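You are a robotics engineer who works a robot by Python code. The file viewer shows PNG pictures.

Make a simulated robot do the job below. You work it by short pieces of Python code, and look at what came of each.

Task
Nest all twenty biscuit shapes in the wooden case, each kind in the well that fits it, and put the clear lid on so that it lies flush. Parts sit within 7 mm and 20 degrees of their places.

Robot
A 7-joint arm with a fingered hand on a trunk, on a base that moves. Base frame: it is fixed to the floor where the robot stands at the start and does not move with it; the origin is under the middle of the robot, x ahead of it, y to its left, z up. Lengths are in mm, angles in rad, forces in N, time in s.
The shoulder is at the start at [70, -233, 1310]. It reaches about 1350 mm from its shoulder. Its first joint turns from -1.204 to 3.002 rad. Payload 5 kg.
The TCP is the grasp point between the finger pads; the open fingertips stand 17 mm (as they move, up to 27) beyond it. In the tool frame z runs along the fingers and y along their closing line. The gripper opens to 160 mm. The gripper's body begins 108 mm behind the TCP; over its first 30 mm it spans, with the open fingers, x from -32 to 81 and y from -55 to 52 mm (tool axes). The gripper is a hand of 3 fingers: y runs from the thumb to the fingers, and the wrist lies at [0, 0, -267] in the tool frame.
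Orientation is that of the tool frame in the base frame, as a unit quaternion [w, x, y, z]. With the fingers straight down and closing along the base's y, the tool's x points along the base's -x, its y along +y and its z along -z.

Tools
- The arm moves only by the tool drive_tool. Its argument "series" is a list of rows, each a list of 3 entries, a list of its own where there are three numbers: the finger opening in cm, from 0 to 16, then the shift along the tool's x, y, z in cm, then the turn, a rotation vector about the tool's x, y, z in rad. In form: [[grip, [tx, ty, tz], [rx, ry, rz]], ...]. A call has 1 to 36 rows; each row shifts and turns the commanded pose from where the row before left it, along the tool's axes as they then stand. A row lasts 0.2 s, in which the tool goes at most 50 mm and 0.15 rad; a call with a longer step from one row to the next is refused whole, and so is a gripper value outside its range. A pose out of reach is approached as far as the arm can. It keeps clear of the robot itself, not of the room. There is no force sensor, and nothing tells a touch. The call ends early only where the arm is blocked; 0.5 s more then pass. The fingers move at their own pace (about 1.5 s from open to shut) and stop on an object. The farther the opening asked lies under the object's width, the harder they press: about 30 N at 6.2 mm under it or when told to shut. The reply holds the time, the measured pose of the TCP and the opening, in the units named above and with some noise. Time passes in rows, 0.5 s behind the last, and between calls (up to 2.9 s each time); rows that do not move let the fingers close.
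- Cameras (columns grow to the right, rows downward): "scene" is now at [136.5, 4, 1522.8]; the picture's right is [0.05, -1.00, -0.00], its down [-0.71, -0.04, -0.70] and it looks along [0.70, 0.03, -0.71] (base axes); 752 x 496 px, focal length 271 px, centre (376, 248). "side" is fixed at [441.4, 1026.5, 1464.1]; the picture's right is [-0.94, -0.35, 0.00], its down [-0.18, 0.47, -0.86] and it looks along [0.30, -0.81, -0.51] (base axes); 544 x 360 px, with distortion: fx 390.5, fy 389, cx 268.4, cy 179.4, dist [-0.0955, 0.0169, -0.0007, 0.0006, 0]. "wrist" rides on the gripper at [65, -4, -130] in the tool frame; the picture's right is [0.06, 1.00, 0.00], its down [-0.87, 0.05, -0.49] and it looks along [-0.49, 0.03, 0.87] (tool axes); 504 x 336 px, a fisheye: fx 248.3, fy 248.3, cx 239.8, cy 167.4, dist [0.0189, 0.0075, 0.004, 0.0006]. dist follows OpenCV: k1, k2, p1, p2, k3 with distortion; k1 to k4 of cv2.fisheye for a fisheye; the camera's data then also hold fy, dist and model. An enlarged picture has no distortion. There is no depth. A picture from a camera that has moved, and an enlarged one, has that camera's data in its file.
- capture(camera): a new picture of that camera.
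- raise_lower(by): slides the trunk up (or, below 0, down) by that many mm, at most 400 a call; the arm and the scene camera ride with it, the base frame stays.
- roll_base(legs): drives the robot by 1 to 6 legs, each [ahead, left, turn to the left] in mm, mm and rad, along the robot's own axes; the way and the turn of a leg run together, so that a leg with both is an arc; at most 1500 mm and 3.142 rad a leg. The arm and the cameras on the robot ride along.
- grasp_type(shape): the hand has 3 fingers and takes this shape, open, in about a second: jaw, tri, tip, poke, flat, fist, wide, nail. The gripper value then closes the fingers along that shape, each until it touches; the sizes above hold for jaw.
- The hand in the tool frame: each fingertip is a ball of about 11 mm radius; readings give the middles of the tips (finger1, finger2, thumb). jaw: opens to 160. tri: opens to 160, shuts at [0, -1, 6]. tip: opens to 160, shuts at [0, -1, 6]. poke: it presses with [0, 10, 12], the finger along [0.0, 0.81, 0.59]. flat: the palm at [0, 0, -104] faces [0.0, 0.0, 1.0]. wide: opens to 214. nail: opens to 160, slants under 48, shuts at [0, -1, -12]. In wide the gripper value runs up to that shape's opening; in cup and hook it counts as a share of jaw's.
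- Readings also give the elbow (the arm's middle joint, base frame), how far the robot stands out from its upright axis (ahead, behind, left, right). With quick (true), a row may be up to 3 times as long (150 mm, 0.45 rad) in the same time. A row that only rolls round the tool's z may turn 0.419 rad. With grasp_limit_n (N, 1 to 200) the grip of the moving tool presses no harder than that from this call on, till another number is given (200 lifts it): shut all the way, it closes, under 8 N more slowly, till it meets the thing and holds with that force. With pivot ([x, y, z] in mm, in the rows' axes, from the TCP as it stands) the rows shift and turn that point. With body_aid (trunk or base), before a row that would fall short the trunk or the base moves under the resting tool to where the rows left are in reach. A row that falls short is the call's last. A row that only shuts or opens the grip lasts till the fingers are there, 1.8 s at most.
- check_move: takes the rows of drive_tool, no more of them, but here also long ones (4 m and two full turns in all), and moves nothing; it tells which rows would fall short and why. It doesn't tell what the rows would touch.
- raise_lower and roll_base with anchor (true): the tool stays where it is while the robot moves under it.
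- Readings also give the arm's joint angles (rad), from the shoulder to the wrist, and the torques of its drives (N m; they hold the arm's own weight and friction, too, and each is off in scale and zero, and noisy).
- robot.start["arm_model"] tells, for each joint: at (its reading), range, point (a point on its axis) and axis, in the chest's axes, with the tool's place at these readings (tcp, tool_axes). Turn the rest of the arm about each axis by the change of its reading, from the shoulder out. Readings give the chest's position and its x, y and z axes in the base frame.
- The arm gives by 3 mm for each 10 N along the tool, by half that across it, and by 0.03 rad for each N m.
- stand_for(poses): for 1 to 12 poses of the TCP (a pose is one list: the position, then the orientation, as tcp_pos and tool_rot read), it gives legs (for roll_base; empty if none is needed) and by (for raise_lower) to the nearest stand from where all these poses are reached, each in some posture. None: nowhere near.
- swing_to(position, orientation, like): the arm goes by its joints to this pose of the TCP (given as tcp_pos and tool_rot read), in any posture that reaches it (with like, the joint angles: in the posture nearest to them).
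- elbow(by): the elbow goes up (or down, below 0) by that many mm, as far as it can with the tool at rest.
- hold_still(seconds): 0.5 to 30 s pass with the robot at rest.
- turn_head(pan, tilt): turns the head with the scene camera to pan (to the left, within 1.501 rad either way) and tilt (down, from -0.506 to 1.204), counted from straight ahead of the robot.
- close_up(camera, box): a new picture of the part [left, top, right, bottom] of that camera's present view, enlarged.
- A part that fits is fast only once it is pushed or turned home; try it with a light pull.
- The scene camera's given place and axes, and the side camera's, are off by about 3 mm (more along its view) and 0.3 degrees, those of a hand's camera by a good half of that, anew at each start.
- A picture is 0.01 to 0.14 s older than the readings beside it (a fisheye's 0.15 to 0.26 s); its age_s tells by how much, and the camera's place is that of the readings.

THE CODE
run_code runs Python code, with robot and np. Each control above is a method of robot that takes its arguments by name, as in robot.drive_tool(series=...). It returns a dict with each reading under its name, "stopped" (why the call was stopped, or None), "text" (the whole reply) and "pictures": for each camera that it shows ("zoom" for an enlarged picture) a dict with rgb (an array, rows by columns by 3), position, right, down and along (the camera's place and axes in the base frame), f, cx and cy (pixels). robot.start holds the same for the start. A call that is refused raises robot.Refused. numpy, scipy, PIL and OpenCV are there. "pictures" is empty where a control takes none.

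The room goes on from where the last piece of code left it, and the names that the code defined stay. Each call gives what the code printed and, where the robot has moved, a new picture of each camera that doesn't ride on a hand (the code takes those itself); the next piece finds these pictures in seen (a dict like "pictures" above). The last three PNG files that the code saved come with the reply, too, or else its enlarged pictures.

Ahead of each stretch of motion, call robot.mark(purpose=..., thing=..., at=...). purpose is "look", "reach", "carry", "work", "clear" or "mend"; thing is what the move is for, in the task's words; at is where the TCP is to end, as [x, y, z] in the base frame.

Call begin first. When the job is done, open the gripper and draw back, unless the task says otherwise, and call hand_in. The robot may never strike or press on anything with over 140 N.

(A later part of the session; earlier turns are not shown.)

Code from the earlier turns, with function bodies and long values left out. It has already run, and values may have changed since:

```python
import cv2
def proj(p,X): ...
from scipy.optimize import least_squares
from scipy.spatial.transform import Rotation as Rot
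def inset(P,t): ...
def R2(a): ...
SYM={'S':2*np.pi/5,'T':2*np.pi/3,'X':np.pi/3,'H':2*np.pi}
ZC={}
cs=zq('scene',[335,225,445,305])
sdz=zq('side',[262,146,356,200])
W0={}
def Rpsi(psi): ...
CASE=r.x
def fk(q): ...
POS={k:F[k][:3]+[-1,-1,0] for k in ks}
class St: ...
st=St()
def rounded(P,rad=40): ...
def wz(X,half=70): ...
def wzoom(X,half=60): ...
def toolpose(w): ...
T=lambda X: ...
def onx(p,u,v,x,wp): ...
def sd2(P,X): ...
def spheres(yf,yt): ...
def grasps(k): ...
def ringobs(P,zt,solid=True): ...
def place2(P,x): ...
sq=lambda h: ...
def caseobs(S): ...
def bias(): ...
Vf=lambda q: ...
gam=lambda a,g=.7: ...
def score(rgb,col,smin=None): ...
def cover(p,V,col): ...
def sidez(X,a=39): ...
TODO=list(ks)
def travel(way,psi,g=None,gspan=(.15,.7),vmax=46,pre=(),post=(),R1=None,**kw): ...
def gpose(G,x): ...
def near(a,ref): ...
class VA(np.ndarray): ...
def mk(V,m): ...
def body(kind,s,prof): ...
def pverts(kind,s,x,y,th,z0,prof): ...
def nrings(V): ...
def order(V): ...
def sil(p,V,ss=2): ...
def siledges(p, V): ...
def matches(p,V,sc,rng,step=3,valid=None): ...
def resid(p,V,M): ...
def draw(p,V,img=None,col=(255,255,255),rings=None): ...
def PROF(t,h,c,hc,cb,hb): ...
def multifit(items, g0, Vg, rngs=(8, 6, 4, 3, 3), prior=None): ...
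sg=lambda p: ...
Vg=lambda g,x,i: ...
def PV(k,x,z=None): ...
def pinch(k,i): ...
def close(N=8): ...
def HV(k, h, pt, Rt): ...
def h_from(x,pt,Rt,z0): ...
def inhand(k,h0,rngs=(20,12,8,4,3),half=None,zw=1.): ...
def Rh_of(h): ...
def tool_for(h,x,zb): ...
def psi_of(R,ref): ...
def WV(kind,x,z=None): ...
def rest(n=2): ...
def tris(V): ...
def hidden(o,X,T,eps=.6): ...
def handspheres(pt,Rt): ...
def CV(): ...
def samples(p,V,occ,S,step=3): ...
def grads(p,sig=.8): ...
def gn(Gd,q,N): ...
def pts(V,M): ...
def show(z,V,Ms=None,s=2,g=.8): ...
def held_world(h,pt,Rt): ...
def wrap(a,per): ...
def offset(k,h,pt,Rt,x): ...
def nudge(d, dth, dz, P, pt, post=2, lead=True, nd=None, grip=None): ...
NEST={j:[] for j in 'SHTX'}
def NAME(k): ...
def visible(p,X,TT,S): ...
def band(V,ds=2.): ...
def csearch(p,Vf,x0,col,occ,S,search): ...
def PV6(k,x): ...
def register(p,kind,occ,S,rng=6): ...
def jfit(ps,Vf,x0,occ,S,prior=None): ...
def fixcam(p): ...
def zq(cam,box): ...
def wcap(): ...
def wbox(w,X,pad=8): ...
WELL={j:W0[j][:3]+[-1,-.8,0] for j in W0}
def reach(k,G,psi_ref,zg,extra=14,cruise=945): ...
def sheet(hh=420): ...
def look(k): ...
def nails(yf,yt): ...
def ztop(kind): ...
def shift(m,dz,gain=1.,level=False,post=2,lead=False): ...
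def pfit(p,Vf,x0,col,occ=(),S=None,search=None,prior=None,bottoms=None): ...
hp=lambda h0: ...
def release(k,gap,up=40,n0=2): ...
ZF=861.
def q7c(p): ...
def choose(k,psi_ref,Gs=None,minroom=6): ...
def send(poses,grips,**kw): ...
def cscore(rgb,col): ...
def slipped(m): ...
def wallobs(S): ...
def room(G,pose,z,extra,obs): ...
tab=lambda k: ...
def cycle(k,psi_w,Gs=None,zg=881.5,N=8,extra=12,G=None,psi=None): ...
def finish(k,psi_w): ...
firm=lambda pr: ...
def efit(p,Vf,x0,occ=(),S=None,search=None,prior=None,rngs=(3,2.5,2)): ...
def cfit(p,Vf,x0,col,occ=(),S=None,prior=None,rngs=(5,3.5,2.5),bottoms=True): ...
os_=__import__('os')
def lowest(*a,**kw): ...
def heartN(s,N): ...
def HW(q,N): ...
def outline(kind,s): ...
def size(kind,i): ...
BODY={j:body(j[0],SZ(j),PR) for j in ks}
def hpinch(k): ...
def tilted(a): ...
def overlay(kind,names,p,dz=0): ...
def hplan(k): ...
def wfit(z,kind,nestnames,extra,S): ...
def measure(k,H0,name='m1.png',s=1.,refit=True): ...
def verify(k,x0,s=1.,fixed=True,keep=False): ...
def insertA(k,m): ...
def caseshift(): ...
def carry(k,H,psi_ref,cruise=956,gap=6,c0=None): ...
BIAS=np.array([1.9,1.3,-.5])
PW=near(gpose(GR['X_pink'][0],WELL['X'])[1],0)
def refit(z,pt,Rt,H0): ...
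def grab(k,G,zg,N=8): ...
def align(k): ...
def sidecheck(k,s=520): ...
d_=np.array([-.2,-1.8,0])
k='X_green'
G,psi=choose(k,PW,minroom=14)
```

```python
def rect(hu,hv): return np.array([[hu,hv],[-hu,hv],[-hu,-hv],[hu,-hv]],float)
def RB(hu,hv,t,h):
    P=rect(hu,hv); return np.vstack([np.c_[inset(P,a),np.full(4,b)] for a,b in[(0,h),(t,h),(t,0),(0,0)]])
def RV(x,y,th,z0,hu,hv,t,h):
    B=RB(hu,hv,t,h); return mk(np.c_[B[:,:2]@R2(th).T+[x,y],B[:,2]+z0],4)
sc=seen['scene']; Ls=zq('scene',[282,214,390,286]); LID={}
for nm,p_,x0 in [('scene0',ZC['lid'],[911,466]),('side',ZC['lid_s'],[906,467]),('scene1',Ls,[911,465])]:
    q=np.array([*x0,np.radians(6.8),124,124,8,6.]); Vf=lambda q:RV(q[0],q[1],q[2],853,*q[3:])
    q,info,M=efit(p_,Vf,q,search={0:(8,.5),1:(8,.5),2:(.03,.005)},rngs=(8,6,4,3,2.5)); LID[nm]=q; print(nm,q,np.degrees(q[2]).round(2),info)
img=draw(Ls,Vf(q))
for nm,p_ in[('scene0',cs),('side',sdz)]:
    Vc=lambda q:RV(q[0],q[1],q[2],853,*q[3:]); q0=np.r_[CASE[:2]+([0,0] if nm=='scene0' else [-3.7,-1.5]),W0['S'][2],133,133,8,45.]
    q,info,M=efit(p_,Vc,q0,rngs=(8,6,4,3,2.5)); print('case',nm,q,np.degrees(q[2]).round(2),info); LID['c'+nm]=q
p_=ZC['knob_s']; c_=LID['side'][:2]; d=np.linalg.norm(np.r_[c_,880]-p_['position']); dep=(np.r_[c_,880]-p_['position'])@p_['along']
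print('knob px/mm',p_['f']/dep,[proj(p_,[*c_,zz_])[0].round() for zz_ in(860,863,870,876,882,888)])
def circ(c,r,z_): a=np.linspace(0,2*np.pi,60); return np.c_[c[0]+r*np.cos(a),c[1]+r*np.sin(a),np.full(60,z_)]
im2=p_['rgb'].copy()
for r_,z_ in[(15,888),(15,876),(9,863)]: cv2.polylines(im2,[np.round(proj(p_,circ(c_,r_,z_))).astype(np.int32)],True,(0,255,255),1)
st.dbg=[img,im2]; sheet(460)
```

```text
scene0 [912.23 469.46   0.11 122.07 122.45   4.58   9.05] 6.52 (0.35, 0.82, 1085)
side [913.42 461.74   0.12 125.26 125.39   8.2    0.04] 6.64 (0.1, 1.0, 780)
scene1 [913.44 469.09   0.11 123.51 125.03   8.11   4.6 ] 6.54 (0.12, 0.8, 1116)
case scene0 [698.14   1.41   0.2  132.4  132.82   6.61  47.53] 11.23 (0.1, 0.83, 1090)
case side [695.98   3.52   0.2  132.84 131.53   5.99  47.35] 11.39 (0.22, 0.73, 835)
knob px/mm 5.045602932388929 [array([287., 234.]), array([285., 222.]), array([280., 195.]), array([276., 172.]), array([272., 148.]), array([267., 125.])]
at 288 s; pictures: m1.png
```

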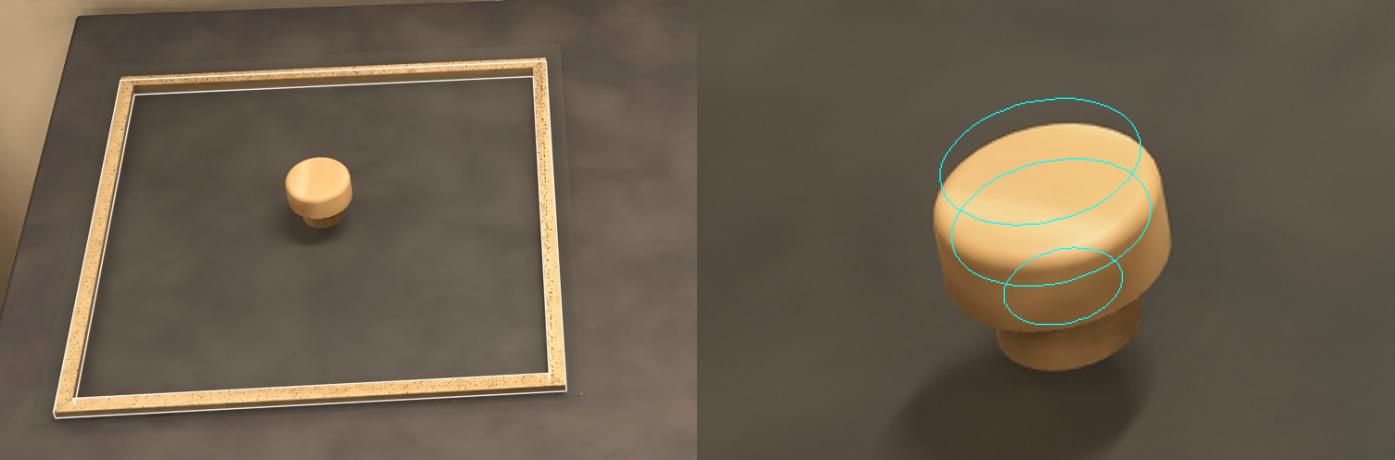

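```python
def shifted(p,d): p=dict(p); p['position']=np.array(p['position'])-np.r_[d,0]; return p
for nm,p_,x0 in [('scene0',ZC['lid'],[909,466]),('side',ZC['lid_s'],[908,467.5]),('scene1',Ls,[909,466])]:
    q=np.array([*x0,np.radians(6.55),123.8,123.8,8]); Vf=lambda q:RV(q[0],q[1],q[2],859,*q[3:],.01)
    q,info,M=efit(p_,Vf,q,search={0:(5,.4),1:(5,.4)},rngs=(4,3,2.5)); LID[nm]=q; print(nm,q,np.degrees(q[2]).round(2),info)
img=draw(Ls,Vf(q))
for zt in(898,900):
  for nm,p_ in[('scene0',cs),('side',sdz)]:
    Vc=lambda q:RV(q[0],q[1],q[2],zt,*q[3:],.01); q0=np.r_[np.array([699,1.3])+([0,0] if nm=='scene0' else [-3.7,-1.5]),W0['S'][2],133,133,8]
    q,info,M=efit(p_,Vc,q0,search={0:(4,.4),1:(5,.4)},rngs=(5,4,3,2.5)); print('case',zt,nm,q,np.degrees(q[2]).round(2),info); LID['c'+nm]=q
print('wells centre',np.mean([W0['S'][:2],W0['X'][:2]],0))
p_=ZC['knob_s']; c_=LID['side'][:2]; im2=p_['rgb'].copy()
for r_,z_ in[(17.5,886),(17.5,873),(11,862)]: cv2.polylines(im2,[np.round(proj(p_,circ(c_,r_,z_))).astype(np.int32)],True,(0,255,255),1)
st.dbg=[img,im2]; sheet(460)
```

```text
scene0 [914.16 469.65   0.11 124.72 124.78   8.24] 6.51 (0.09, 1.0, 1086)
side [908.79 467.27   0.12 124.04 124.17   8.13] 6.64 (0.1, 1.0, 780)
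scene1 [913.54 468.88   0.11 124.81 124.81   8.14] 6.52 (0.09, 1.0, 1120)
case 898 scene0 [699.79   1.34   0.2  133.37 133.34   7.76] 11.25 (0.13, 1.0, 1227)
case 898 side [696.11   0.26   0.2  132.81 132.95   7.93] 11.41 (0.22, 0.95, 908)
case 900 scene0 [697.99   1.35   0.2  132.94 132.91   7.74] 11.25 (0.13, 1.0, 1227)
case 900 side [695.21   3.89   0.2  132.34 132.49   7.9 ] 11.41 (0.22, 0.95, 908)
wells centre [696.84  -0.69]
at 288 s; pictures: m1.png
```

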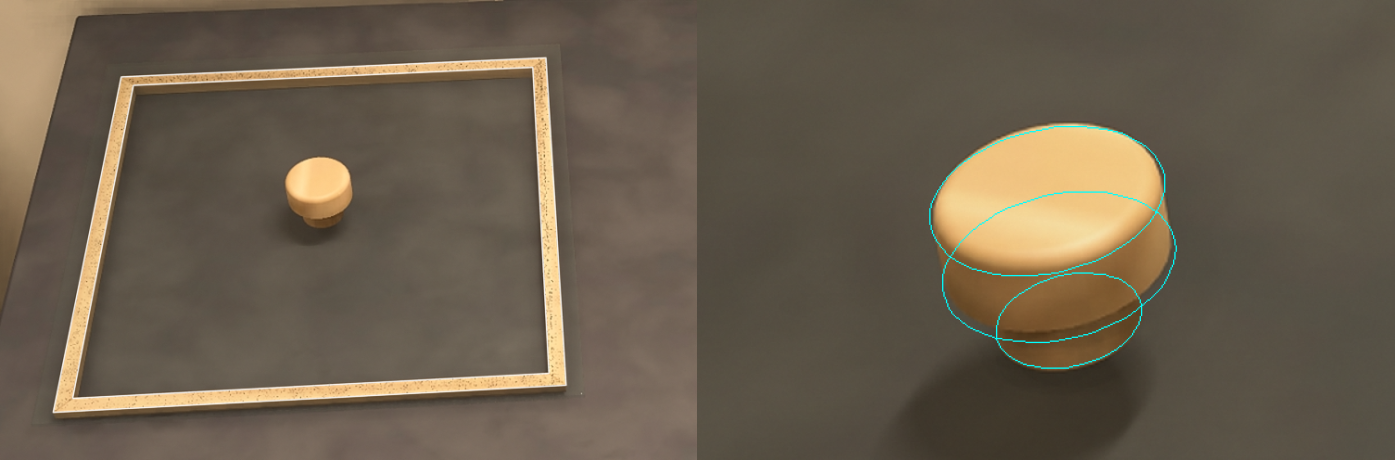

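```python
def LV(q,top):
    h,b=q; P=rect(top[3],top[4]); B=np.vstack([np.c_[inset(P,a),np.full(4,z_)] for a,z_ in[(0,859),(top[5],859),(top[5],859-h),(b,859-h)]]); return mk(np.c_[B[:,:2]@R2(top[2]).T+top[:2],B[:,2]],4)
for nm,p_ in[('scene0',ZC['lid']),('scene1',Ls),('side',ZC['lid_s']),('side',ZC['lidc_s'])]:
    q,info,M=efit(p_,lambda q:LV(q,LID[nm]),[7,2.],search={0:(2,.25),1:(2,.25)},rngs=(2,2)); print(nm,q,info)
LX=np.array([913.2,467.8,np.radians(6.55)]); ZL=860.
yf=17.2+np.sqrt(27.2**2-15**2)-17.2; yt=27.2; GL=dict(ph=np.radians(45),o=np.array([.707,.707])*((yf-yt)/2+1.3),yf=(yf+yt)/2-1.3,yt=(yf+yt)/2+1.3,gap=yf+yt-21.5)
c,psi=gpose(GL,LX); psi=near(psi,0); print(c,np.degrees(psi),GL['gap'])
robot.mark(purpose='reach',thing='knob of the clear lid',at=[*c,887.]); c=c-BIAS[:2]
travel([[*c,955],[*c,928]],psi,g=4.6,post=[4.6,4.6])
w=wcap(); pt,Rt=toolpose(w); S=handspheres(pt,Rt)
def KV(x,ztop_=887.):
    a=np.arange(36)*np.pi/18; return mk(np.vstack([np.c_[x[0]+r_*np.cos(a),x[1]+r_*np.sin(a),np.full(36,ztop_-d_)] for r_,d_ in[(17.2,1.5),(15.7,0),(.01,0),(.01,12),(17.2,12)]]),5)
z=wbox(w,np.asarray(KV(LX)),16); xk,info,M=efit(z,lambda x:KV(x,x[2]),[*LX[:2],887],S=S,search={0:(5,.25),1:(5,.25)},prior=lambda x:[(x[2]-887)*3],rngs=(4,3,2.5)); print(xk,info)
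st.dbg=[gam(w['rgb']),show(z,[KV(xk,xk[2])],[M],1)]; sheet(400)
```

```text
scene0 [7.09 2.58] (0.11, 0.98, 1081)
scene1 [7.1  5.76] (0.09, 1.0, 1111)
side [8.16 2.88] (0.23, 0.96, 778)
side [6.22 0.63] (0.22, 0.75, 316)
[912.61 467.05] -38.45 28.390085940780388
 t=292.0 n=18 z=928.0 err=[ 0.5  1.  -0.6] gap=43.5 q4,5,7=1.42,-1.23,2.10 elb_y=85
[911.95 465.64 886.71] (0.63, 0.92, 310)
at 292 s; pictures: scene, side, m1.png
```

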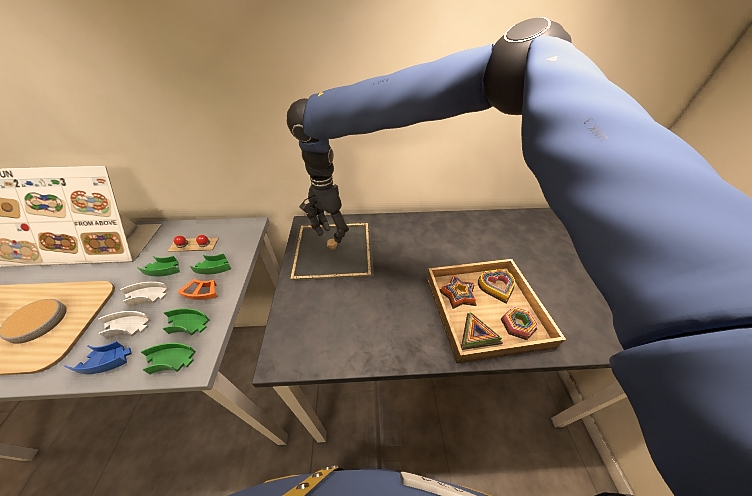

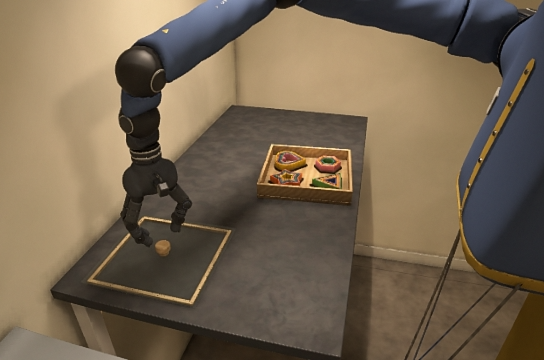

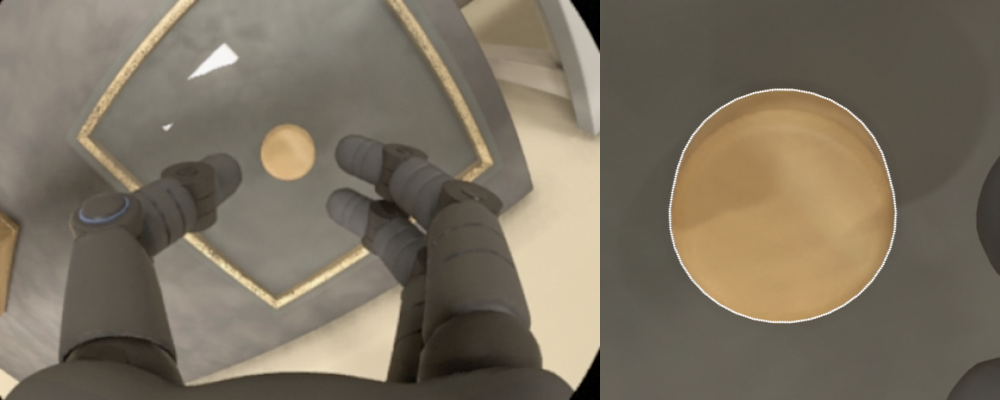

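```python
sc=seen['scene']; u,v=proj(sc,[699,0,885])[0]; CS2=zq('scene',[u-78,v-52,u+78,v+52]); SD2=zq('side',[258,143,354,207])
st.dbg=[cv2.resize(CS2['rgb'],None,fx=1.3,fy=1.3,interpolation=cv2.INTER_CUBIC),cv2.resize(SD2['rgb'],None,fx=1.8,fy=1.8,interpolation=cv2.INTER_CUBIC)]; sheet(640)
for kind in 'STHX':
    u,v=proj(sc,[*WELL[kind][:2],880])[0]; p_=zq('scene',[u-33,v-22,u+33,v+22])
    xw,i2,_=efit(p_,lambda x:WV(kind,x),WELL[kind],occ=[PV(j,POS[j],ZF) for j in NEST[kind]]+[CV()],search={0:(3,.25),1:(3,.25)},prior=lambda x:[(x[2]-WELL[kind][2])*300]); sh=xw-WELL[kind]; out=[]
    for j in NEST[kind]:
        x,en=csearch(p_,lambda x:PV(j,x,ZF),POS[j]+sh,j[2:],[PV(i,POS[i]+sh,ZF) for i in NEST[kind] if i!=j],None,{0:(2.5,.25),1:(2.5,.25),2:(.05,.0125)}); out.append(f"{j[2:]} {(x[:2]-xw[:2]).round(1)} {np.degrees(wrap(x[2]-xw[2],SYM[kind])):.0f}deg ({en})")
    print(kind,sh[:2].round(1),'; '.join(out))
```

```text
S [-1.1 -1.1] orange [ 0.4 -0.1] -1deg (0.7); blue [ 0.4 -0.5] -1deg (0.86); green [ 1.1 -1. ] -1deg (0.71); pink [ 1.5 -1.2] -1deg (0.77); yellow [ 1.9 -2.1] -1deg (0.8)
T [-0.9 -0.7] green [ 0.5 -0.2] 1deg (0.9); pink [-0.   0.5] 1deg (0.8); yellow [-0.1 -0.5] 1deg (0.48); orange [-1.1  0.8] 1deg (0.92); blue [-1.5 -0. ] 2deg (0.87)
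H [-2.1  0.3] yellow [ 1.9 -0.3] 0deg (0.66); orange [0.5 0.8] 1deg (0.67); blue [0.2 0.4] -1deg (0.85); green [-0.6 -0.5] -1deg (0.69); pink [-2.5  0.1] -0deg (0.77)
X [-0.8  0.6] pink [ 0.7 -0.2] 1deg (0.84); yellow [0.7 0.4] 0deg (0.74); orange [0.4 0.2] -0deg (0.74); blue [0.7 0.3] 0deg (0.94); green [1.7 0.8] -0deg (0.89)
at 292 s; pictures: m1.png
```

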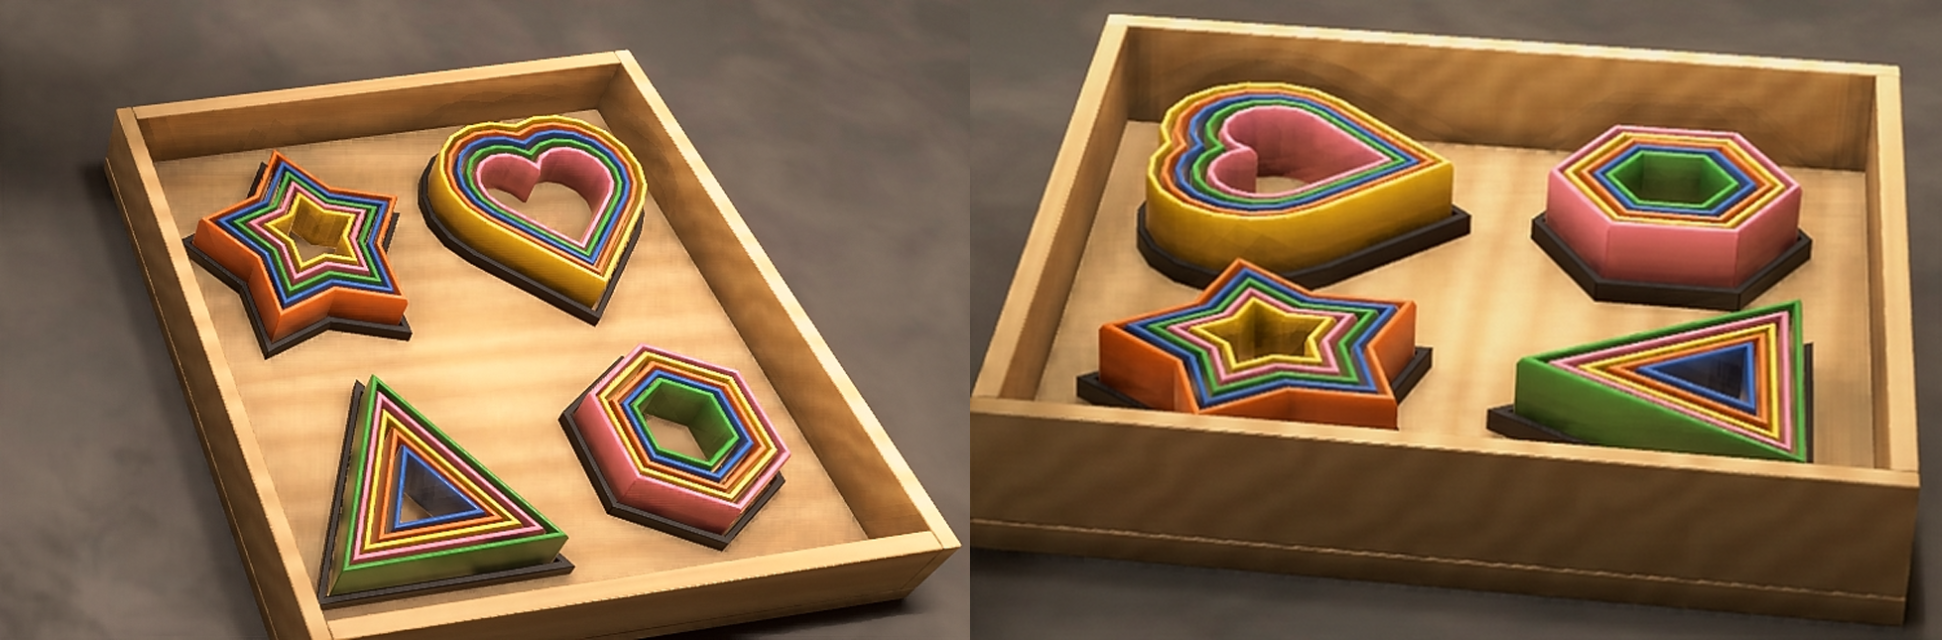

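```python
x=np.r_[xk[:2],LX[2]]; c,psi=gpose(GL,x); dpsi=wrap(psi-psi_of(Rt,psi),2*np.pi); d=c-pt[:2]; p0=st.p.copy(); R1=Rot.from_euler('z',dpsi).as_matrix()@st.R; st.psi+=dpsi; zg=886.8
poses=[(np.r_[p0[:2]+d*a,p0[2]+(zg-p0[2])*f],R1) for a,f in((.7,.2),(1,.52),(1,.8),(1,.95),(1,1),(1,1),(1,1),(1,1))]
r=send(poses,[st.g]*6+[0.,0.],grasp_limit_n=22); print(r['fingertips'])
BODY['L_lid']=RB(124.45,124.45,8.1,.01)
def LH(h,pt,Rt): return mk((BODY['L_lid']@Rh_of(h).T+h[:3])@Rt.T+pt,4)
def wviews(): return [zq('wrist',b) for b in([20,0,200,180],[310,0,490,180],[150,165,310,325])]
def mfit(ps,Vf,x0,S,occ=(),prior=None,search=None,rngs=(5,3,2.5,2)):
    x=np.array(x0,float)
    if search:
        grid=np.stack(np.meshgrid(*[np.arange(-round(r_/s_),round(r_/s_)+1) for r_,s_ in search.values()],indexing='ij'),-1).reshape(-1,len(search)); en=0
        for p_ in ps:
            M=samples(p_,Vf(x),list(occ),S,6); J=[]
            for i,(r_,s_) in search.items(): y=x.copy();y[i]+=s_; J.append(((proj(p_,pts(Vf(y),M))-M[2])*M[3]).sum(1))
            ss=np.arange(-60,60.01,.5); E=np.tanh(gn(grads(p_,1.2),M[2][None]+ss[:,None,None]*M[3][None],M[3][None])/.05); off=np.clip(np.round((grid@np.array(J)+60)*2).astype(int),0,len(ss)-1); en=en+E[off,np.arange(off.shape[1])[None]].sum(1)
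        for (i,(r_,s_)),gi in zip(search.items(),grid[en.argmax()]): x[i]+=gi*s_
    for rng in rngs:
        Ms=[efit(p_,lambda y:Vf(x),[0.],occ,S,rngs=(rng,),prior=lambda y:y)[2] for p_ in ps]
        x=least_squares(lambda y:np.concatenate([resid(p_,Vf(y),M) for p_,M in zip(ps,Ms)]+([firm(prior)(y)] if prior else [])),x,loss='cauchy',f_scale=.8,x_scale='jac').x
    return x,[(round(float(np.median(np.abs(resid(p_,Vf(x),M)))),2),len(M[0])) for p_,M in zip(ps,Ms)],Ms
w=wcap(); pt,Rt=toolpose(w); S=handspheres(pt,Rt); ps=wviews(); h0=h_from(x,np.r_[c,zg],Rpsi(psi),860.)
HL,e,Ms=mfit(ps,lambda h:LH(h,pt,Rt),h0,S,search={0:(4,.4),1:(4,.4),3:(.04,.004)},prior=lambda h:[(h[2]-h0[2])*2]); print(HL[:3],np.degrees(HL[3:]),h0[:3],np.degrees(h0[3:]),e)
st.dbg=[show(p_,[LH(HL,pt,Rt)],[M],1) for p_,M in zip(ps,Ms)]; sheet(380)
```

```text
t=294.8 n=8 z=886.8 err=[ 1.9  0.4 -0.3] gap=21.5 q4,5,7=1.41,-1.19,2.10 elb_y=93
[[14.5, 22.1, 5.9], [-15.5, 20.1, 6.7], [0.6, -23.8, 5.0]]
[ 1.45  0.99 27.92] [45.36 -0.05 -0.36] [ 0.    0.95 26.8 ] [45.  0.  0.] [(0.32, 434), (0.11, 346), (0.22, 440)]
at 295 s; pictures: scene, side, m1.png
```

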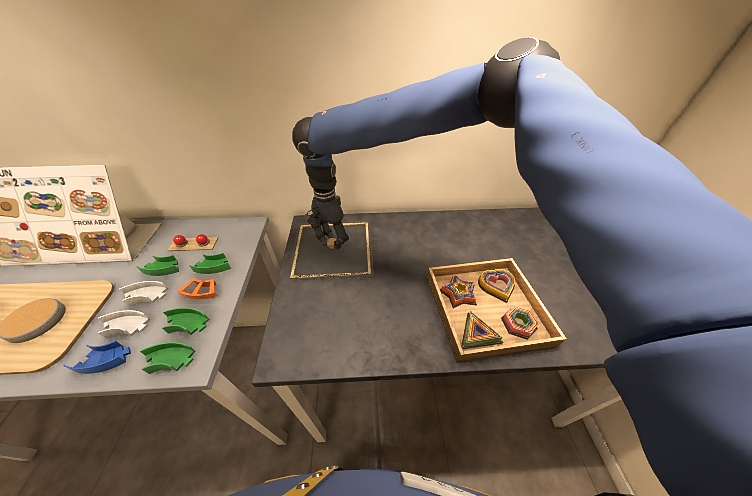

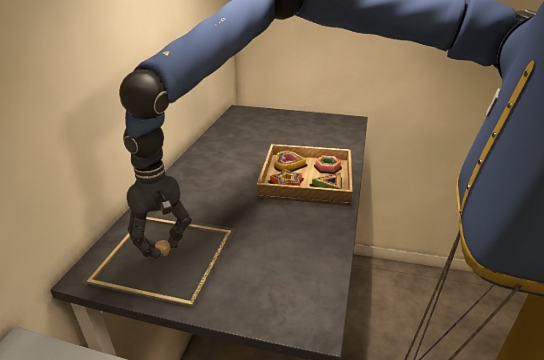

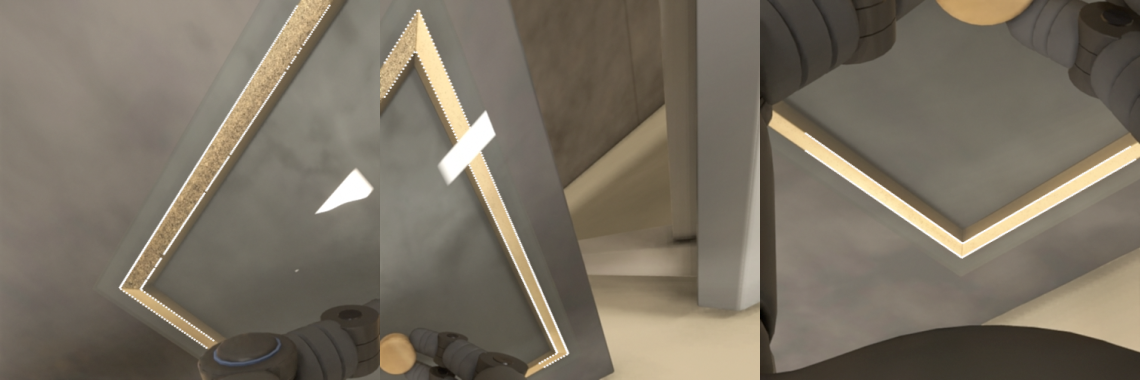

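```python
CX=np.array([699.6,.6,np.radians(11.28)]); h=HL.copy(); h[4:]=0; p1,R1=tool_for(h,CX,898+7+13); psi=psi_of(R1,st.psi); print(p1,np.degrees(psi))
robot.mark(purpose='carry',thing='clear lid onto the wooden case',at=[*p1[:2],p1[2]-20]); p1=p1-BIAS
travel([[*st.p[:2],966],[*p1[:2],966],p1],psi,vmax=34,post=[0,0,0])
def CT(x): return RV(x[0],x[1],x[2],x[3],133.25,133.25,7.8,.01)
def LF(h,pt,Rt):
    P=rect(124.45,124.45); B=np.vstack([np.c_[inset(P,a),np.full(4,z_)] for a,z_ in[(0,0),(8.1,0),(8.1,-7),(2.6,-7)]]); return mk((B@Rh_of(h).T+h[:3])@Rt.T+pt,4)
def lidmeasure(HL,wide=True):
    w=wcap(); pt,Rt=toolpose(w); S=handspheres(pt,Rt); ps=wviews()
    h,e,Ms=mfit(ps,lambda h:LH(h,pt,Rt),HL,S,search={2:(1.5,.5),3:(.008,.004),4:(.03,.005),5:(.03,.005)} if wide else None,prior=lambda h:(h[:3]-HL[:3])*2,rngs=(4,3,2.5,2) if wide else (2.5,2))
    x6,e2,M2=mfit(ps,lambda x:PV6('L_case',x),[*CX,897.5,0,0],S,occ=[LF(h,pt,Rt)],search={0:(4,.4),1:(4,.4),2:(.015,.003),3:(2,1)},prior=lambda x:np.r_[(x[3]-897.5)*3,x[4:]*1500],rngs=(4,3,2.5,2))
    P,yaw,R=held_world(h,pt,Rt); up=R[:,2]; cu=Rot.from_rotvec([x6[4],x6[5],0]).as_matrix()[:,2]; d=x6[:2]-P[:2]; dth=wrap(x6[2]-yaw,np.pi/2)
    print(' lid',h[:3],np.degrees(h[3:]),e,'\n case',x6[:2],np.degrees(x6[2]).round(2),x6[3].round(1),np.degrees(x6[4:]),e2,'\n offset',d,np.degrees(dth).round(2),'frame top above rim',(P[2]-x6[3]).round(1),'tilt',np.degrees((up-cu)[:2]))
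    st.dbg=[show(p_,[LH(h,pt,Rt),PV6('L_case',x6)],[M,Mc],1) for p_,M,Mc in zip(ps,Ms,M2)]; sheet(440)
    return dict(h=h,x=x6,d=d,dth=dth,P=P,pt=pt,Rt=Rt)
BODY['L_case']=RB(133.25,133.25,7.8,.01)
def PV6(k,x):
    R=Rot.from_rotvec([x[4],x[5],0]).as_matrix()@Rot.from_euler('z',x[2]).as_matrix(); return mk(BODY[k]@R.T+[x[0],x[1],x[3]],4 if k[0]=='L' else 6)
m=lidmeasure(HL)
```

```text
[700.25  -1.03 945.92] -34.083931804982974
 t=299.3 n=22 z=946.4 err=[ 2.1 -0.1 -0.4] gap=21.4 q4,5,7=2.29,-1.27,1.90 elb_y=-374
Traceback (most recent call last):
  File "code88", line 18, in mfit
    Ms=[efit(p_,lambda y:Vf(x),[0.],occ,S,rngs=(rng,),prior=lambda y:y)[2] for p_ in ps]
        ~~~~^^^^^^^^^^^^^^^^^^^^^^^^^^^^^^^^^^^^^^^^^^^^^^^^^^^^^^^^^^^
  File "code62", line 4, in efit
    def efit(p,Vf,x0,occ=(),S=None,search=None,prior=None,rngs=(3,2.5,2)): return _efit(p,Vf,x0,occ,S,search,firm(prior),rngs)
                                                                                  ~~~~~^^^^^^^^^^^^^^^^^^^^^^^^^^^^^^^^^^^^^^^
  File "code32", line 54, in efit
    I,T,q,N=samples(p,Vf(x),occ,S); s=np.arange(-rng-.5,rng+.51,.25); g=gn(Gd,q[None]+s[:,None,None]*N[None],N[None]).T
                                                                        ~~^^^^^^^^^^^^^^^^^^^^^^^^^^^^^^^^^^^^^^^^^^^
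  File "code32", line 39, in gn
    sh=q.shape[:-1]; mx=np.ascontiguousarray(q[...,0].reshape(-1,sh[-1]),np.float32); my=np.ascontiguousarray(q[...,1].reshape(-1,sh[-1]),np.float32)
                                             ~~~~~~~~~~~~~~~~^^^^^^^^^^^
ValueError: cannot reshape array of size 0 into shape (0)
at 299 s; pictures: scene, side, 669_zoom.png, 670_zoom.png, 671_zoom.png
```

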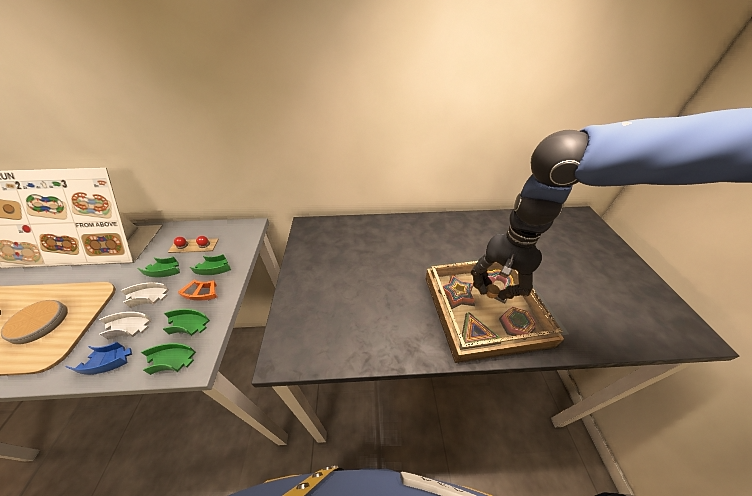

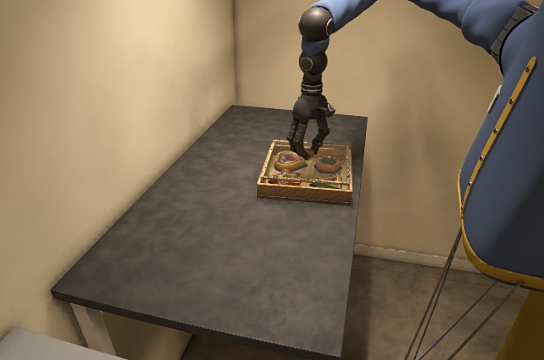

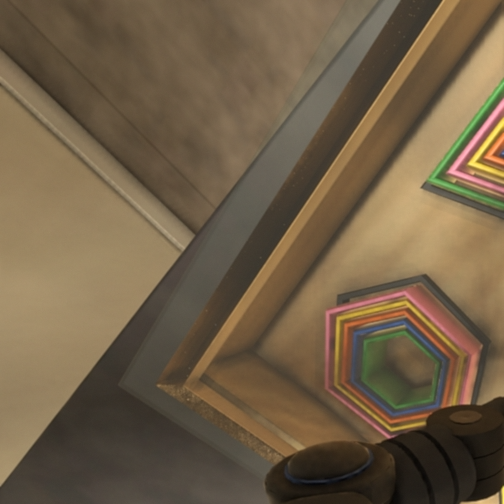

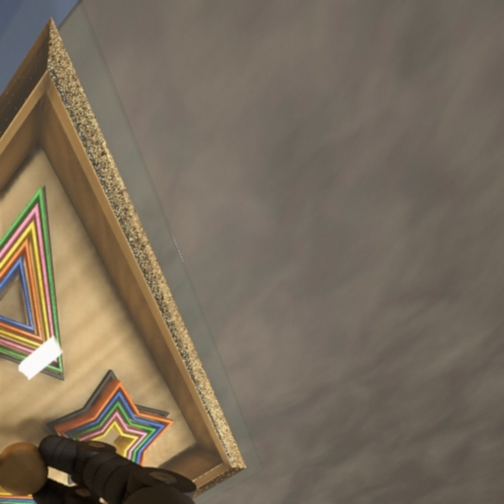

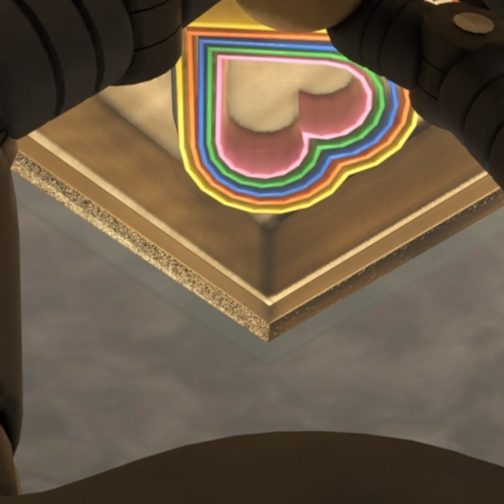

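```python
CXZ=np.r_[CX,898.]
def regcase(p_,occ,S,rng=6):
    x,i,M=efit(p_,lambda x:CT(np.r_[x,898.]),CX,occ=occ,S=S,search={0:(rng,.3),1:(rng,.3)},rngs=(3,2.5,2)); return x,i,M
def rereg(p_,x):
    Rz=Rot.from_euler('z',CX[2]-x[2]).as_matrix(); p_=dict(p_); p_['position']=Rz@(np.array(p_['position'])-np.r_[x[:2],0])+np.r_[CX[:2],0]
    for a in('right','down','along'): p_[a]=Rz@np.array(p_[a])
    return p_
XSD,i_,_=regcase(SD2,[],None); XSC,i2_,_=regcase(CS2,[],None); print(XSD,i_,XSC,i2_)
def LW(x):
    P=rect(124.45,124.45); B=np.vstack([np.c_[inset(P,a),np.full(4,z_)] for a,z_ in[(0,0),(8.1,0),(8.1,-7),(2.6,-7)]]); R=Rot.from_rotvec([x[4],x[5],0]).as_matrix()@Rot.from_euler('z',x[2]).as_matrix(); return mk(B@R.T+[x[0],x[1],x[3]],4)
w=wcap(); pt,Rt=toolpose(w); S=handspheres(pt,Rt); ps=wviews()
h,e,Ms=mfit(ps,lambda h:LH(h,pt,Rt),HL,S,search={2:(1.5,.5),3:(.008,.004),4:(.03,.005),5:(.03,.005)},prior=lambda h:(h[:3]-HL[:3])*2,rngs=(4,3,2.5,2)); print(h[:3],np.degrees(h[3:]),e)
P,yaw,R=held_world(h,pt,Rt); xl0=np.r_[P[:2],yaw,P[2],-R[1,2],R[0,2]]; print(xl0[:2],np.degrees(yaw),xl0[3],np.degrees(xl0[4:]))
sc=seen['scene']; u,v=proj(sc,[699,0,900])[0]; pc=zq('scene',[u-78,v-52,u+78,v+52]); pd=rereg(zq('side',[254,134,362,206]),XSD)
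Sb=np.vstack([S,[[*(pt+Rt@[x_,y_,-130]),40] for x_,y_ in[(0,25),(0,-25),(70,0),(35,0)]],[[*(pt+Rt@[0,0,z_]),48] for z_ in(-170,-210,-260)]])
xc,i_,Mc=regcase(pc,[LW(xl0)],Sb,4); print('scene reg',xc,i_); pc=rereg(pc,xc)
xl,e,Ms=mfit([pc,pd],lambda x:PV6('L_lid',x),xl0,Sb,search={0:(3,.3),1:(3,.3),3:(2,.5)},rngs=(3,2.5,2)); print(xl[:2]-CX[:2],np.degrees(xl[2]-CX[2]),xl[3]-898,np.degrees(xl[4:]),e)
st.dbg=[show(pc,[PV6('L_lid',xl),CT(CXZ)],[Ms[0],Mc],1.3),show(pd,[PV6('L_lid',xl)],[Ms[1]],1.8)]; sheet(620)
```

```text
[696.29  -0.11   0.2 ] (0.39, 0.95, 931) [698.95   0.3    0.2 ] (0.35, 0.99, 1149)
[ 1.2   1.2  28.07] [45.35 -0.83 -0.52] [(0.59, 447), (0.41, 357), (0.5, 434)]
[699.66   1.15] 11.462902659164365 918.8599106261127 [-0.96  0.18]
scene reg [698.93   0.41   0.2 ] (0.22, 0.81, 643)
[-0.   0.4] 0.035347049878572345 21.171414133175062 [-0.77  0.29] [(0.24, 829), (0.55, 655)]
at 299 s; pictures: m1.png
```

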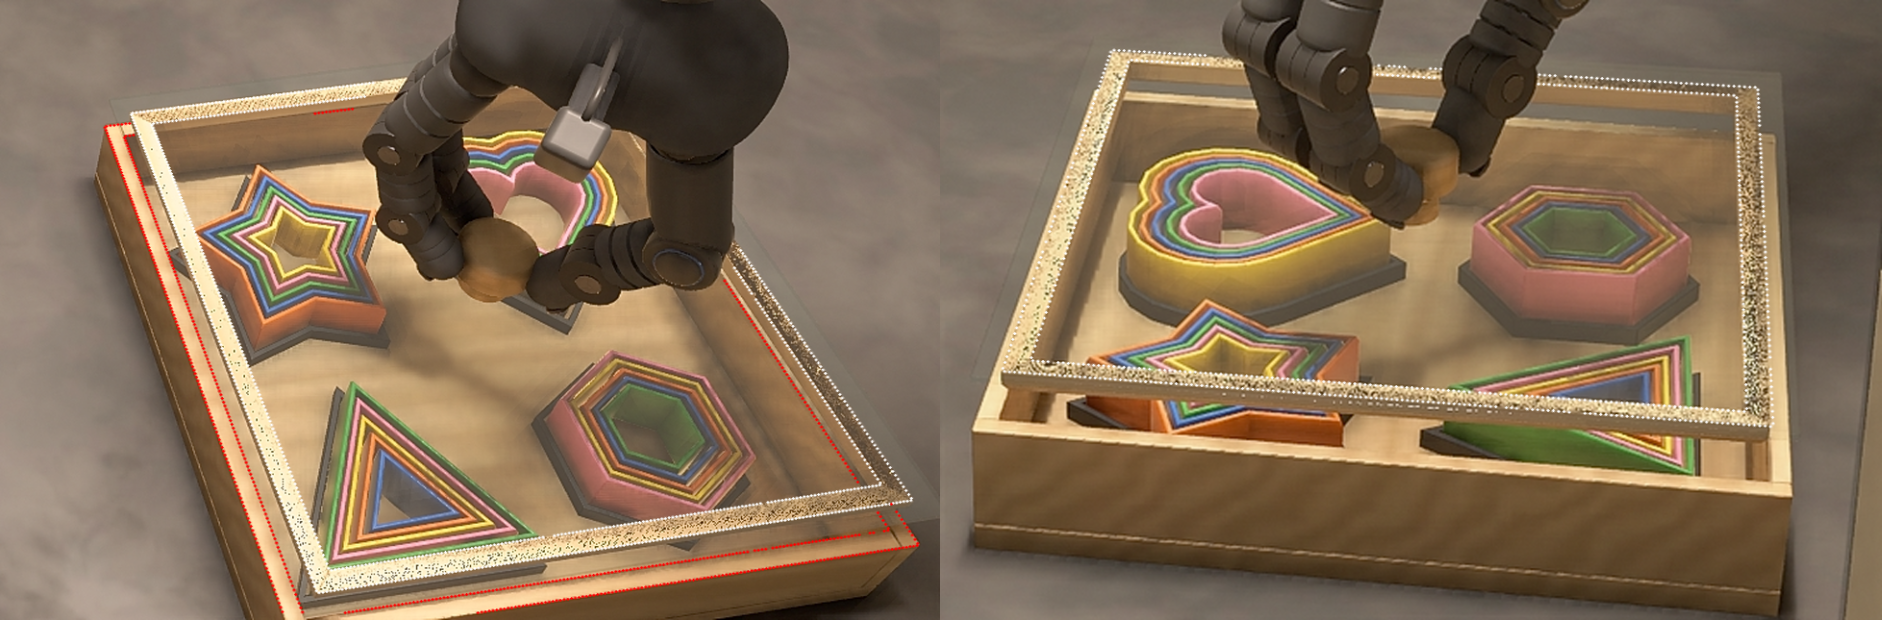

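```python
def lidmove(xl,dz,gain=.8,post=2,nd=3,level=True):
    P=np.r_[xl[:2],xl[3]]; ptc=P+[0,0,28]; Rc=Rot.from_euler('z',(CX[2]-xl[2])*gain).as_matrix()@Rot.from_rotvec([-xl[4]*level,-xl[5]*level,0]).as_matrix()
    off=Rc@(ptc-P)-(ptc-P)+np.r_[(CX[:2]-xl[:2])*gain,0]; R1=Rc@st.R; p0=st.p.copy(); st.psi+=(CX[2]-xl[2])*gain
    poses=[(p0+off+[0,0,dz*(i+1)/nd],R1) for i in range(nd)]; poses+=[poses[-1]]*post
    return send(poses,[st.g]*len(poses))
def lidpose(x0,search=True):
    w=wcap(); pt,Rt=toolpose(w); S=handspheres(pt,Rt); Sb=np.vstack([S,[[*(pt+Rt@[x_,y_,-130]),40] for x_,y_ in[(0,25),(0,-25),(70,0),(35,0)]],[[*(pt+Rt@[0,0,z_]),48] for z_ in(-170,-210,-260)]])
    sc=robot.capture(camera='scene')['pictures']['scene']; u,v=proj(sc,[699,0,895])[0]; pc=zq('scene',[u-78,v-52,u+78,v+52]); pd=rereg(zq('side',[254,134,362,206]),XSD)
    xc,i_,Mc=regcase(pc,[LW(x0)],Sb,3); pc=rereg(pc,xc)
    xl,e,Ms=mfit([pc,pd],lambda x:PV6('L_lid',x),x0,Sb,search={0:(2.4,.3),1:(2.4,.3),3:(2,.5)},rngs=(3,2.5,2))
    print(' reg',xc[:2],i_,'| lid off',xl[:2]-CX[:2],np.degrees(xl[2]-CX[2]).round(2),'above rim',(xl[3]-898).round(2),'tilt',np.degrees(xl[4:]),e)
    st.dbg=[show(pc,[PV6('L_lid',xl),CT(CXZ)],[Ms[0],Mc],1),show(pd,[PV6('L_lid',xl)],[Ms[1]],1.4)]; sheet(420); st.pc,st.pd=pc,pd
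    return xl
xl[4:]=np.radians([-.85,.25]); lidmove(xl,-11.5); xl=lidpose(np.r_[CX,898+9.7,0,0])
```

```text
t=300.4 n=5 z=934.9 err=[ 2.4  0.5 -1.2] gap=21.4 q4,5,7=2.28,-1.25,1.89 elb_y=-376
 reg [698.75   0.31] (0.35, 0.96, 636) | lid off [1.26 0.24] -0.03 above rim 9.51 tilt [-0.24 -0.05] [(0.18, 814), (0.4, 674)]
at 300 s; pictures: scene, side, m1.png
```

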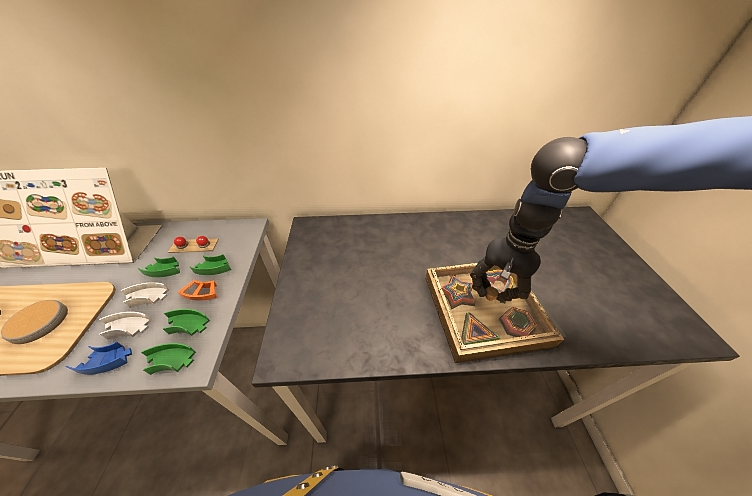

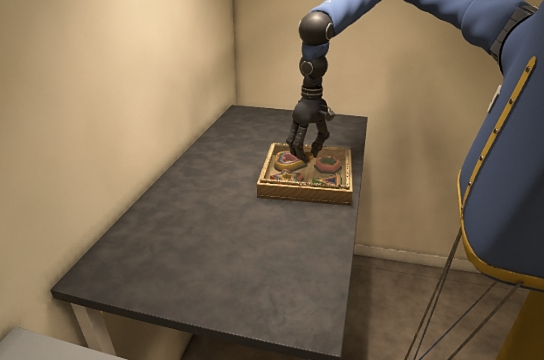

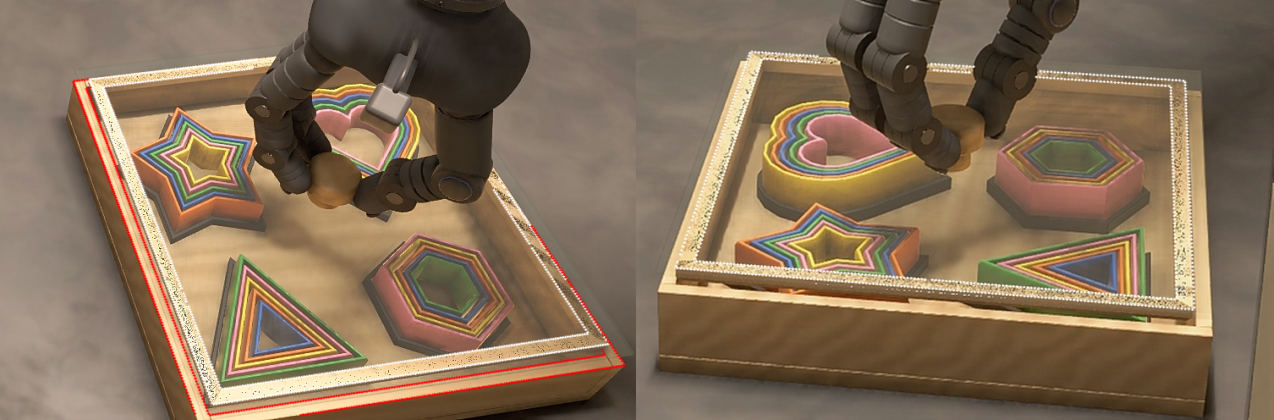

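```python
robot.mark(purpose='work',thing='clear lid, pressed home on the wooden case',at=list(st.p+BIAS+[-1,0,-10]))
lidmove(xl,-12.8,nd=5,gain=.75); xl=lidpose(np.r_[CX,898.,0,0]); print(st.r['joint torques'])
```

```text
t=301.9 n=7 z=922.1 err=[2.1 0.8 3.3] gap=21.7 q4,5,7=2.28,-1.24,1.88 elb_y=-380
 reg [699.19   0.44] (0.36, 0.89, 865) | lid off [-0.87 -0.2 ] -0.04 above rim 0.7 tilt [0.01 0.06] [(0.26, 818), (0.3, 672)]
[33.6, -9.86, 16.34, -1.19, 0.47, -0.6, -0.07]
at 302 s; pictures: scene, side, m1.png
```

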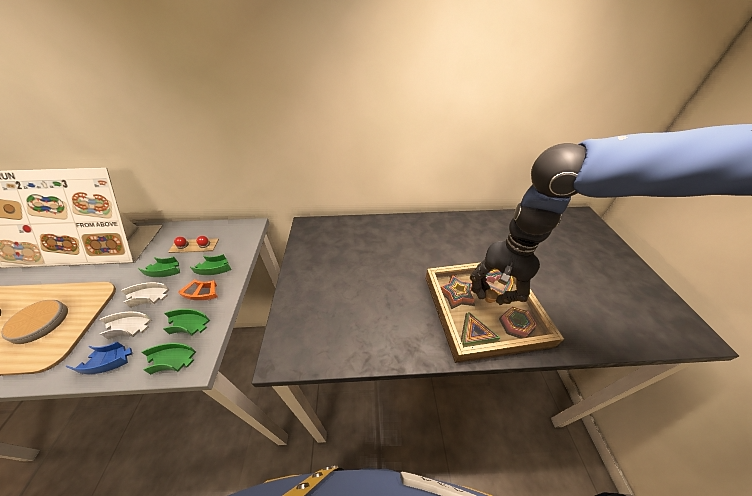

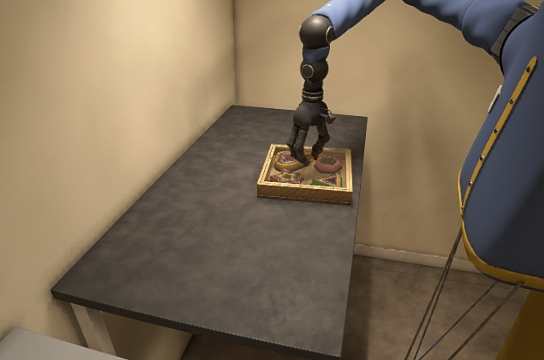

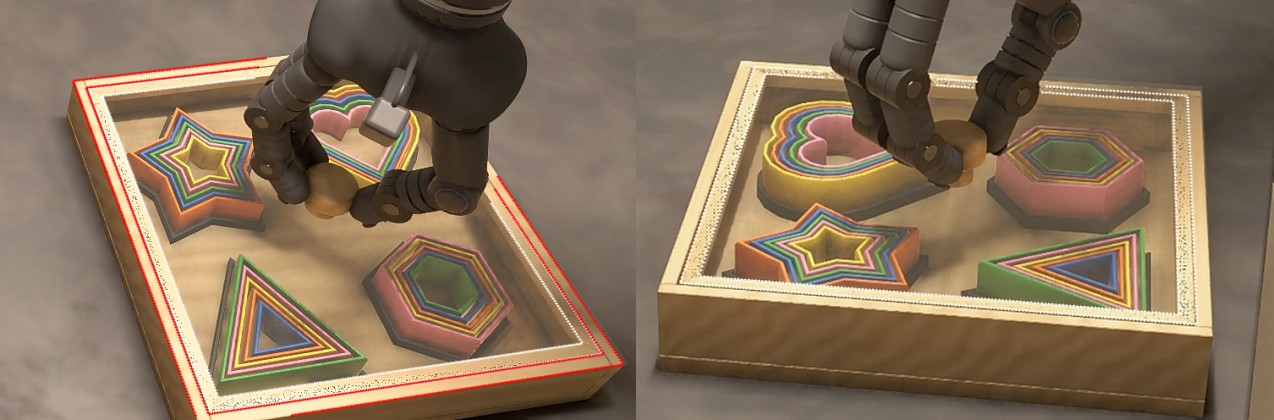

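```python
cn=place2(sq(133.),CX); st.dbg=[]
for i in (0,1): st.dbg.append(gam(sidez(np.r_[cn[i]+[-3.3,-.7],892],13)['rgb']))
u,v=proj(seen['scene'],np.r_[cn[2],892])[0]; st.dbg.append(gam(zq('scene',[u-15,v-10,u+15,v+10])['rgb'])); sheet(380)
```

```text
at 302 s; pictures: m1.png
```

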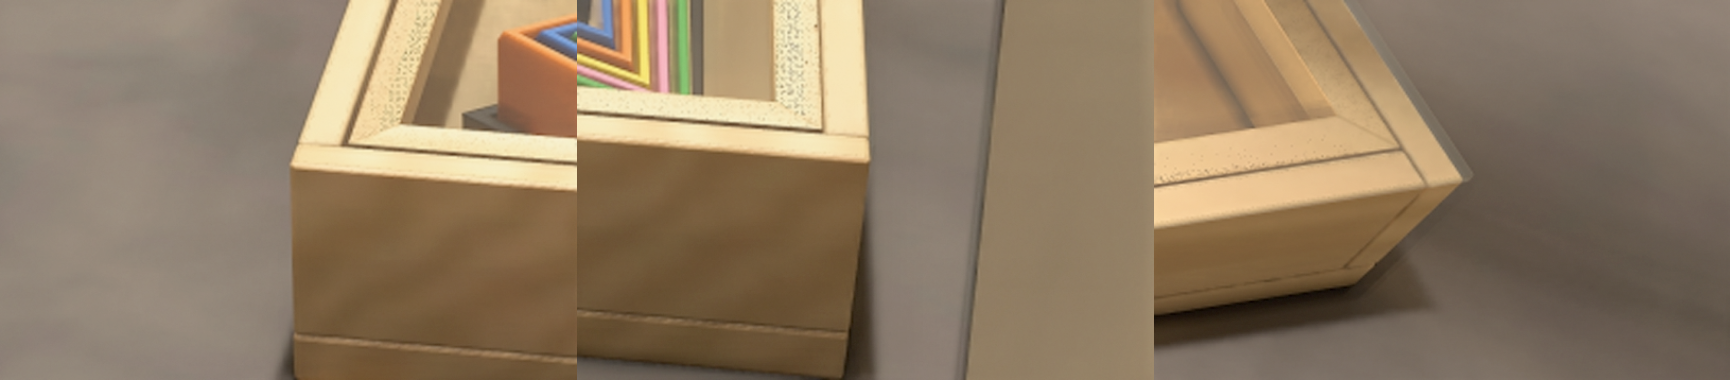

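```python
end=np.array([690,260,1070.]); robot.mark(purpose='clear',thing='clear lid on the wooden case',at=list(end))
p0=st.p.copy(); send([(p0+[0,0,3],st.R),(p0+[0,0,3],st.R),(p0+[0,0,3],st.R),(p0+[0,0,12],st.R),(p0+[0,0,32],st.R)],[0.,3.8,3.8,3.8,3.8])
travel([[*st.p[:2],1030],end],st.psi,g=16,gspan=(.05,.8),post=[16,16])
xl=lidpose(np.r_[CX,898.5,0,0]); caseshift()
st.dbg=[cv2.resize(st.pc['rgb'],None,fx=1.2,fy=1.2,interpolation=cv2.INTER_CUBIC),cv2.resize(st.pd['rgb'],None,fx=1.7,fy=1.7,interpolation=cv2.INTER_CUBIC)]; sheet(560)
sc=robot.capture(camera='scene')['pictures']['scene']
for kind in 'STHX':
    u,v=proj(sc,[*WELL[kind][:2],880])[0]; p_=zq('scene',[u-33,v-22,u+33,v+22])
    xw,i2,_=efit(p_,lambda x:WV(kind,x),WELL[kind],occ=[PV(j,POS[j],ZF) for j in NEST[kind]]+[CV(),LW(xl)],search={0:(3,.25),1:(3,.25)},prior=lambda x:[(x[2]-WELL[kind][2])*300]); sh=xw-WELL[kind]; out=[]
    for j in NEST[kind]:
        x,en=csearch(p_,lambda x:PV(j,x,ZF),POS[j]+sh,j[2:],[PV(i,POS[i]+sh,ZF) for i in NEST[kind] if i!=j],None,{0:(2.5,.25),1:(2.5,.25),2:(.05,.0125)}); out.append(f"{j[2:]} {np.linalg.norm(x[:2]-xw[:2]):.1f}mm {np.degrees(wrap(x[2]-xw[2],SYM[kind])):.0f}deg ({en})")
    print(kind,'; '.join(out))
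```

```text
t=304.2 n=5 z=954.1 err=[1.3 0.3 0.1] gap=37.8 q4,5,7=2.29,-1.26,1.90 elb_y=-378
 t=306.8 n=12 z=1070.0 err=[ 1.4 -0.1  0.4] gap=159.5 q4,5,7=2.23,-1.20,2.38 elb_y=-144
 reg [698.96   0.22] (0.53, 0.93, 1046) | lid off [-1.01 -0.19] 0.09 above rim 0.83 tilt [-0.03 -0.13] [(0.51, 973), (0.42, 712)]
case corners moved [[0.0, 0.0], [-0.3, -1.5], [0.0, 0.0], [-5.8, -1.2]]
S orange 0.4mm -0deg (0.65); blue 0.6mm -1deg (0.87); green 1.5mm -1deg (0.73); pink 1.9mm -1deg (0.78); yellow 2.9mm -1deg (0.76)
T green 1.1mm 0deg (0.53); pink 1.1mm 0deg (0.37); yellow 0.6mm 1deg (0.29); orange 1.5mm 1deg (0.47); blue 1.8mm 1deg (0.29)
H yellow 2.2mm 0deg (0.65); orange 1.1mm 1deg (0.64); blue 0.5mm -1deg (0.82); green 0.8mm -1deg (0.7); pink 2.3mm -1deg (0.74)
X pink 2.3mm 1deg (0.35); yellow 1.9mm 1deg (0.42); orange 1.3mm -0deg (0.54); blue 1.9mm 0deg (0.3); green 2.3mm 0deg (0.6)
at 307 s; pictures: scene, side, m1.png
```

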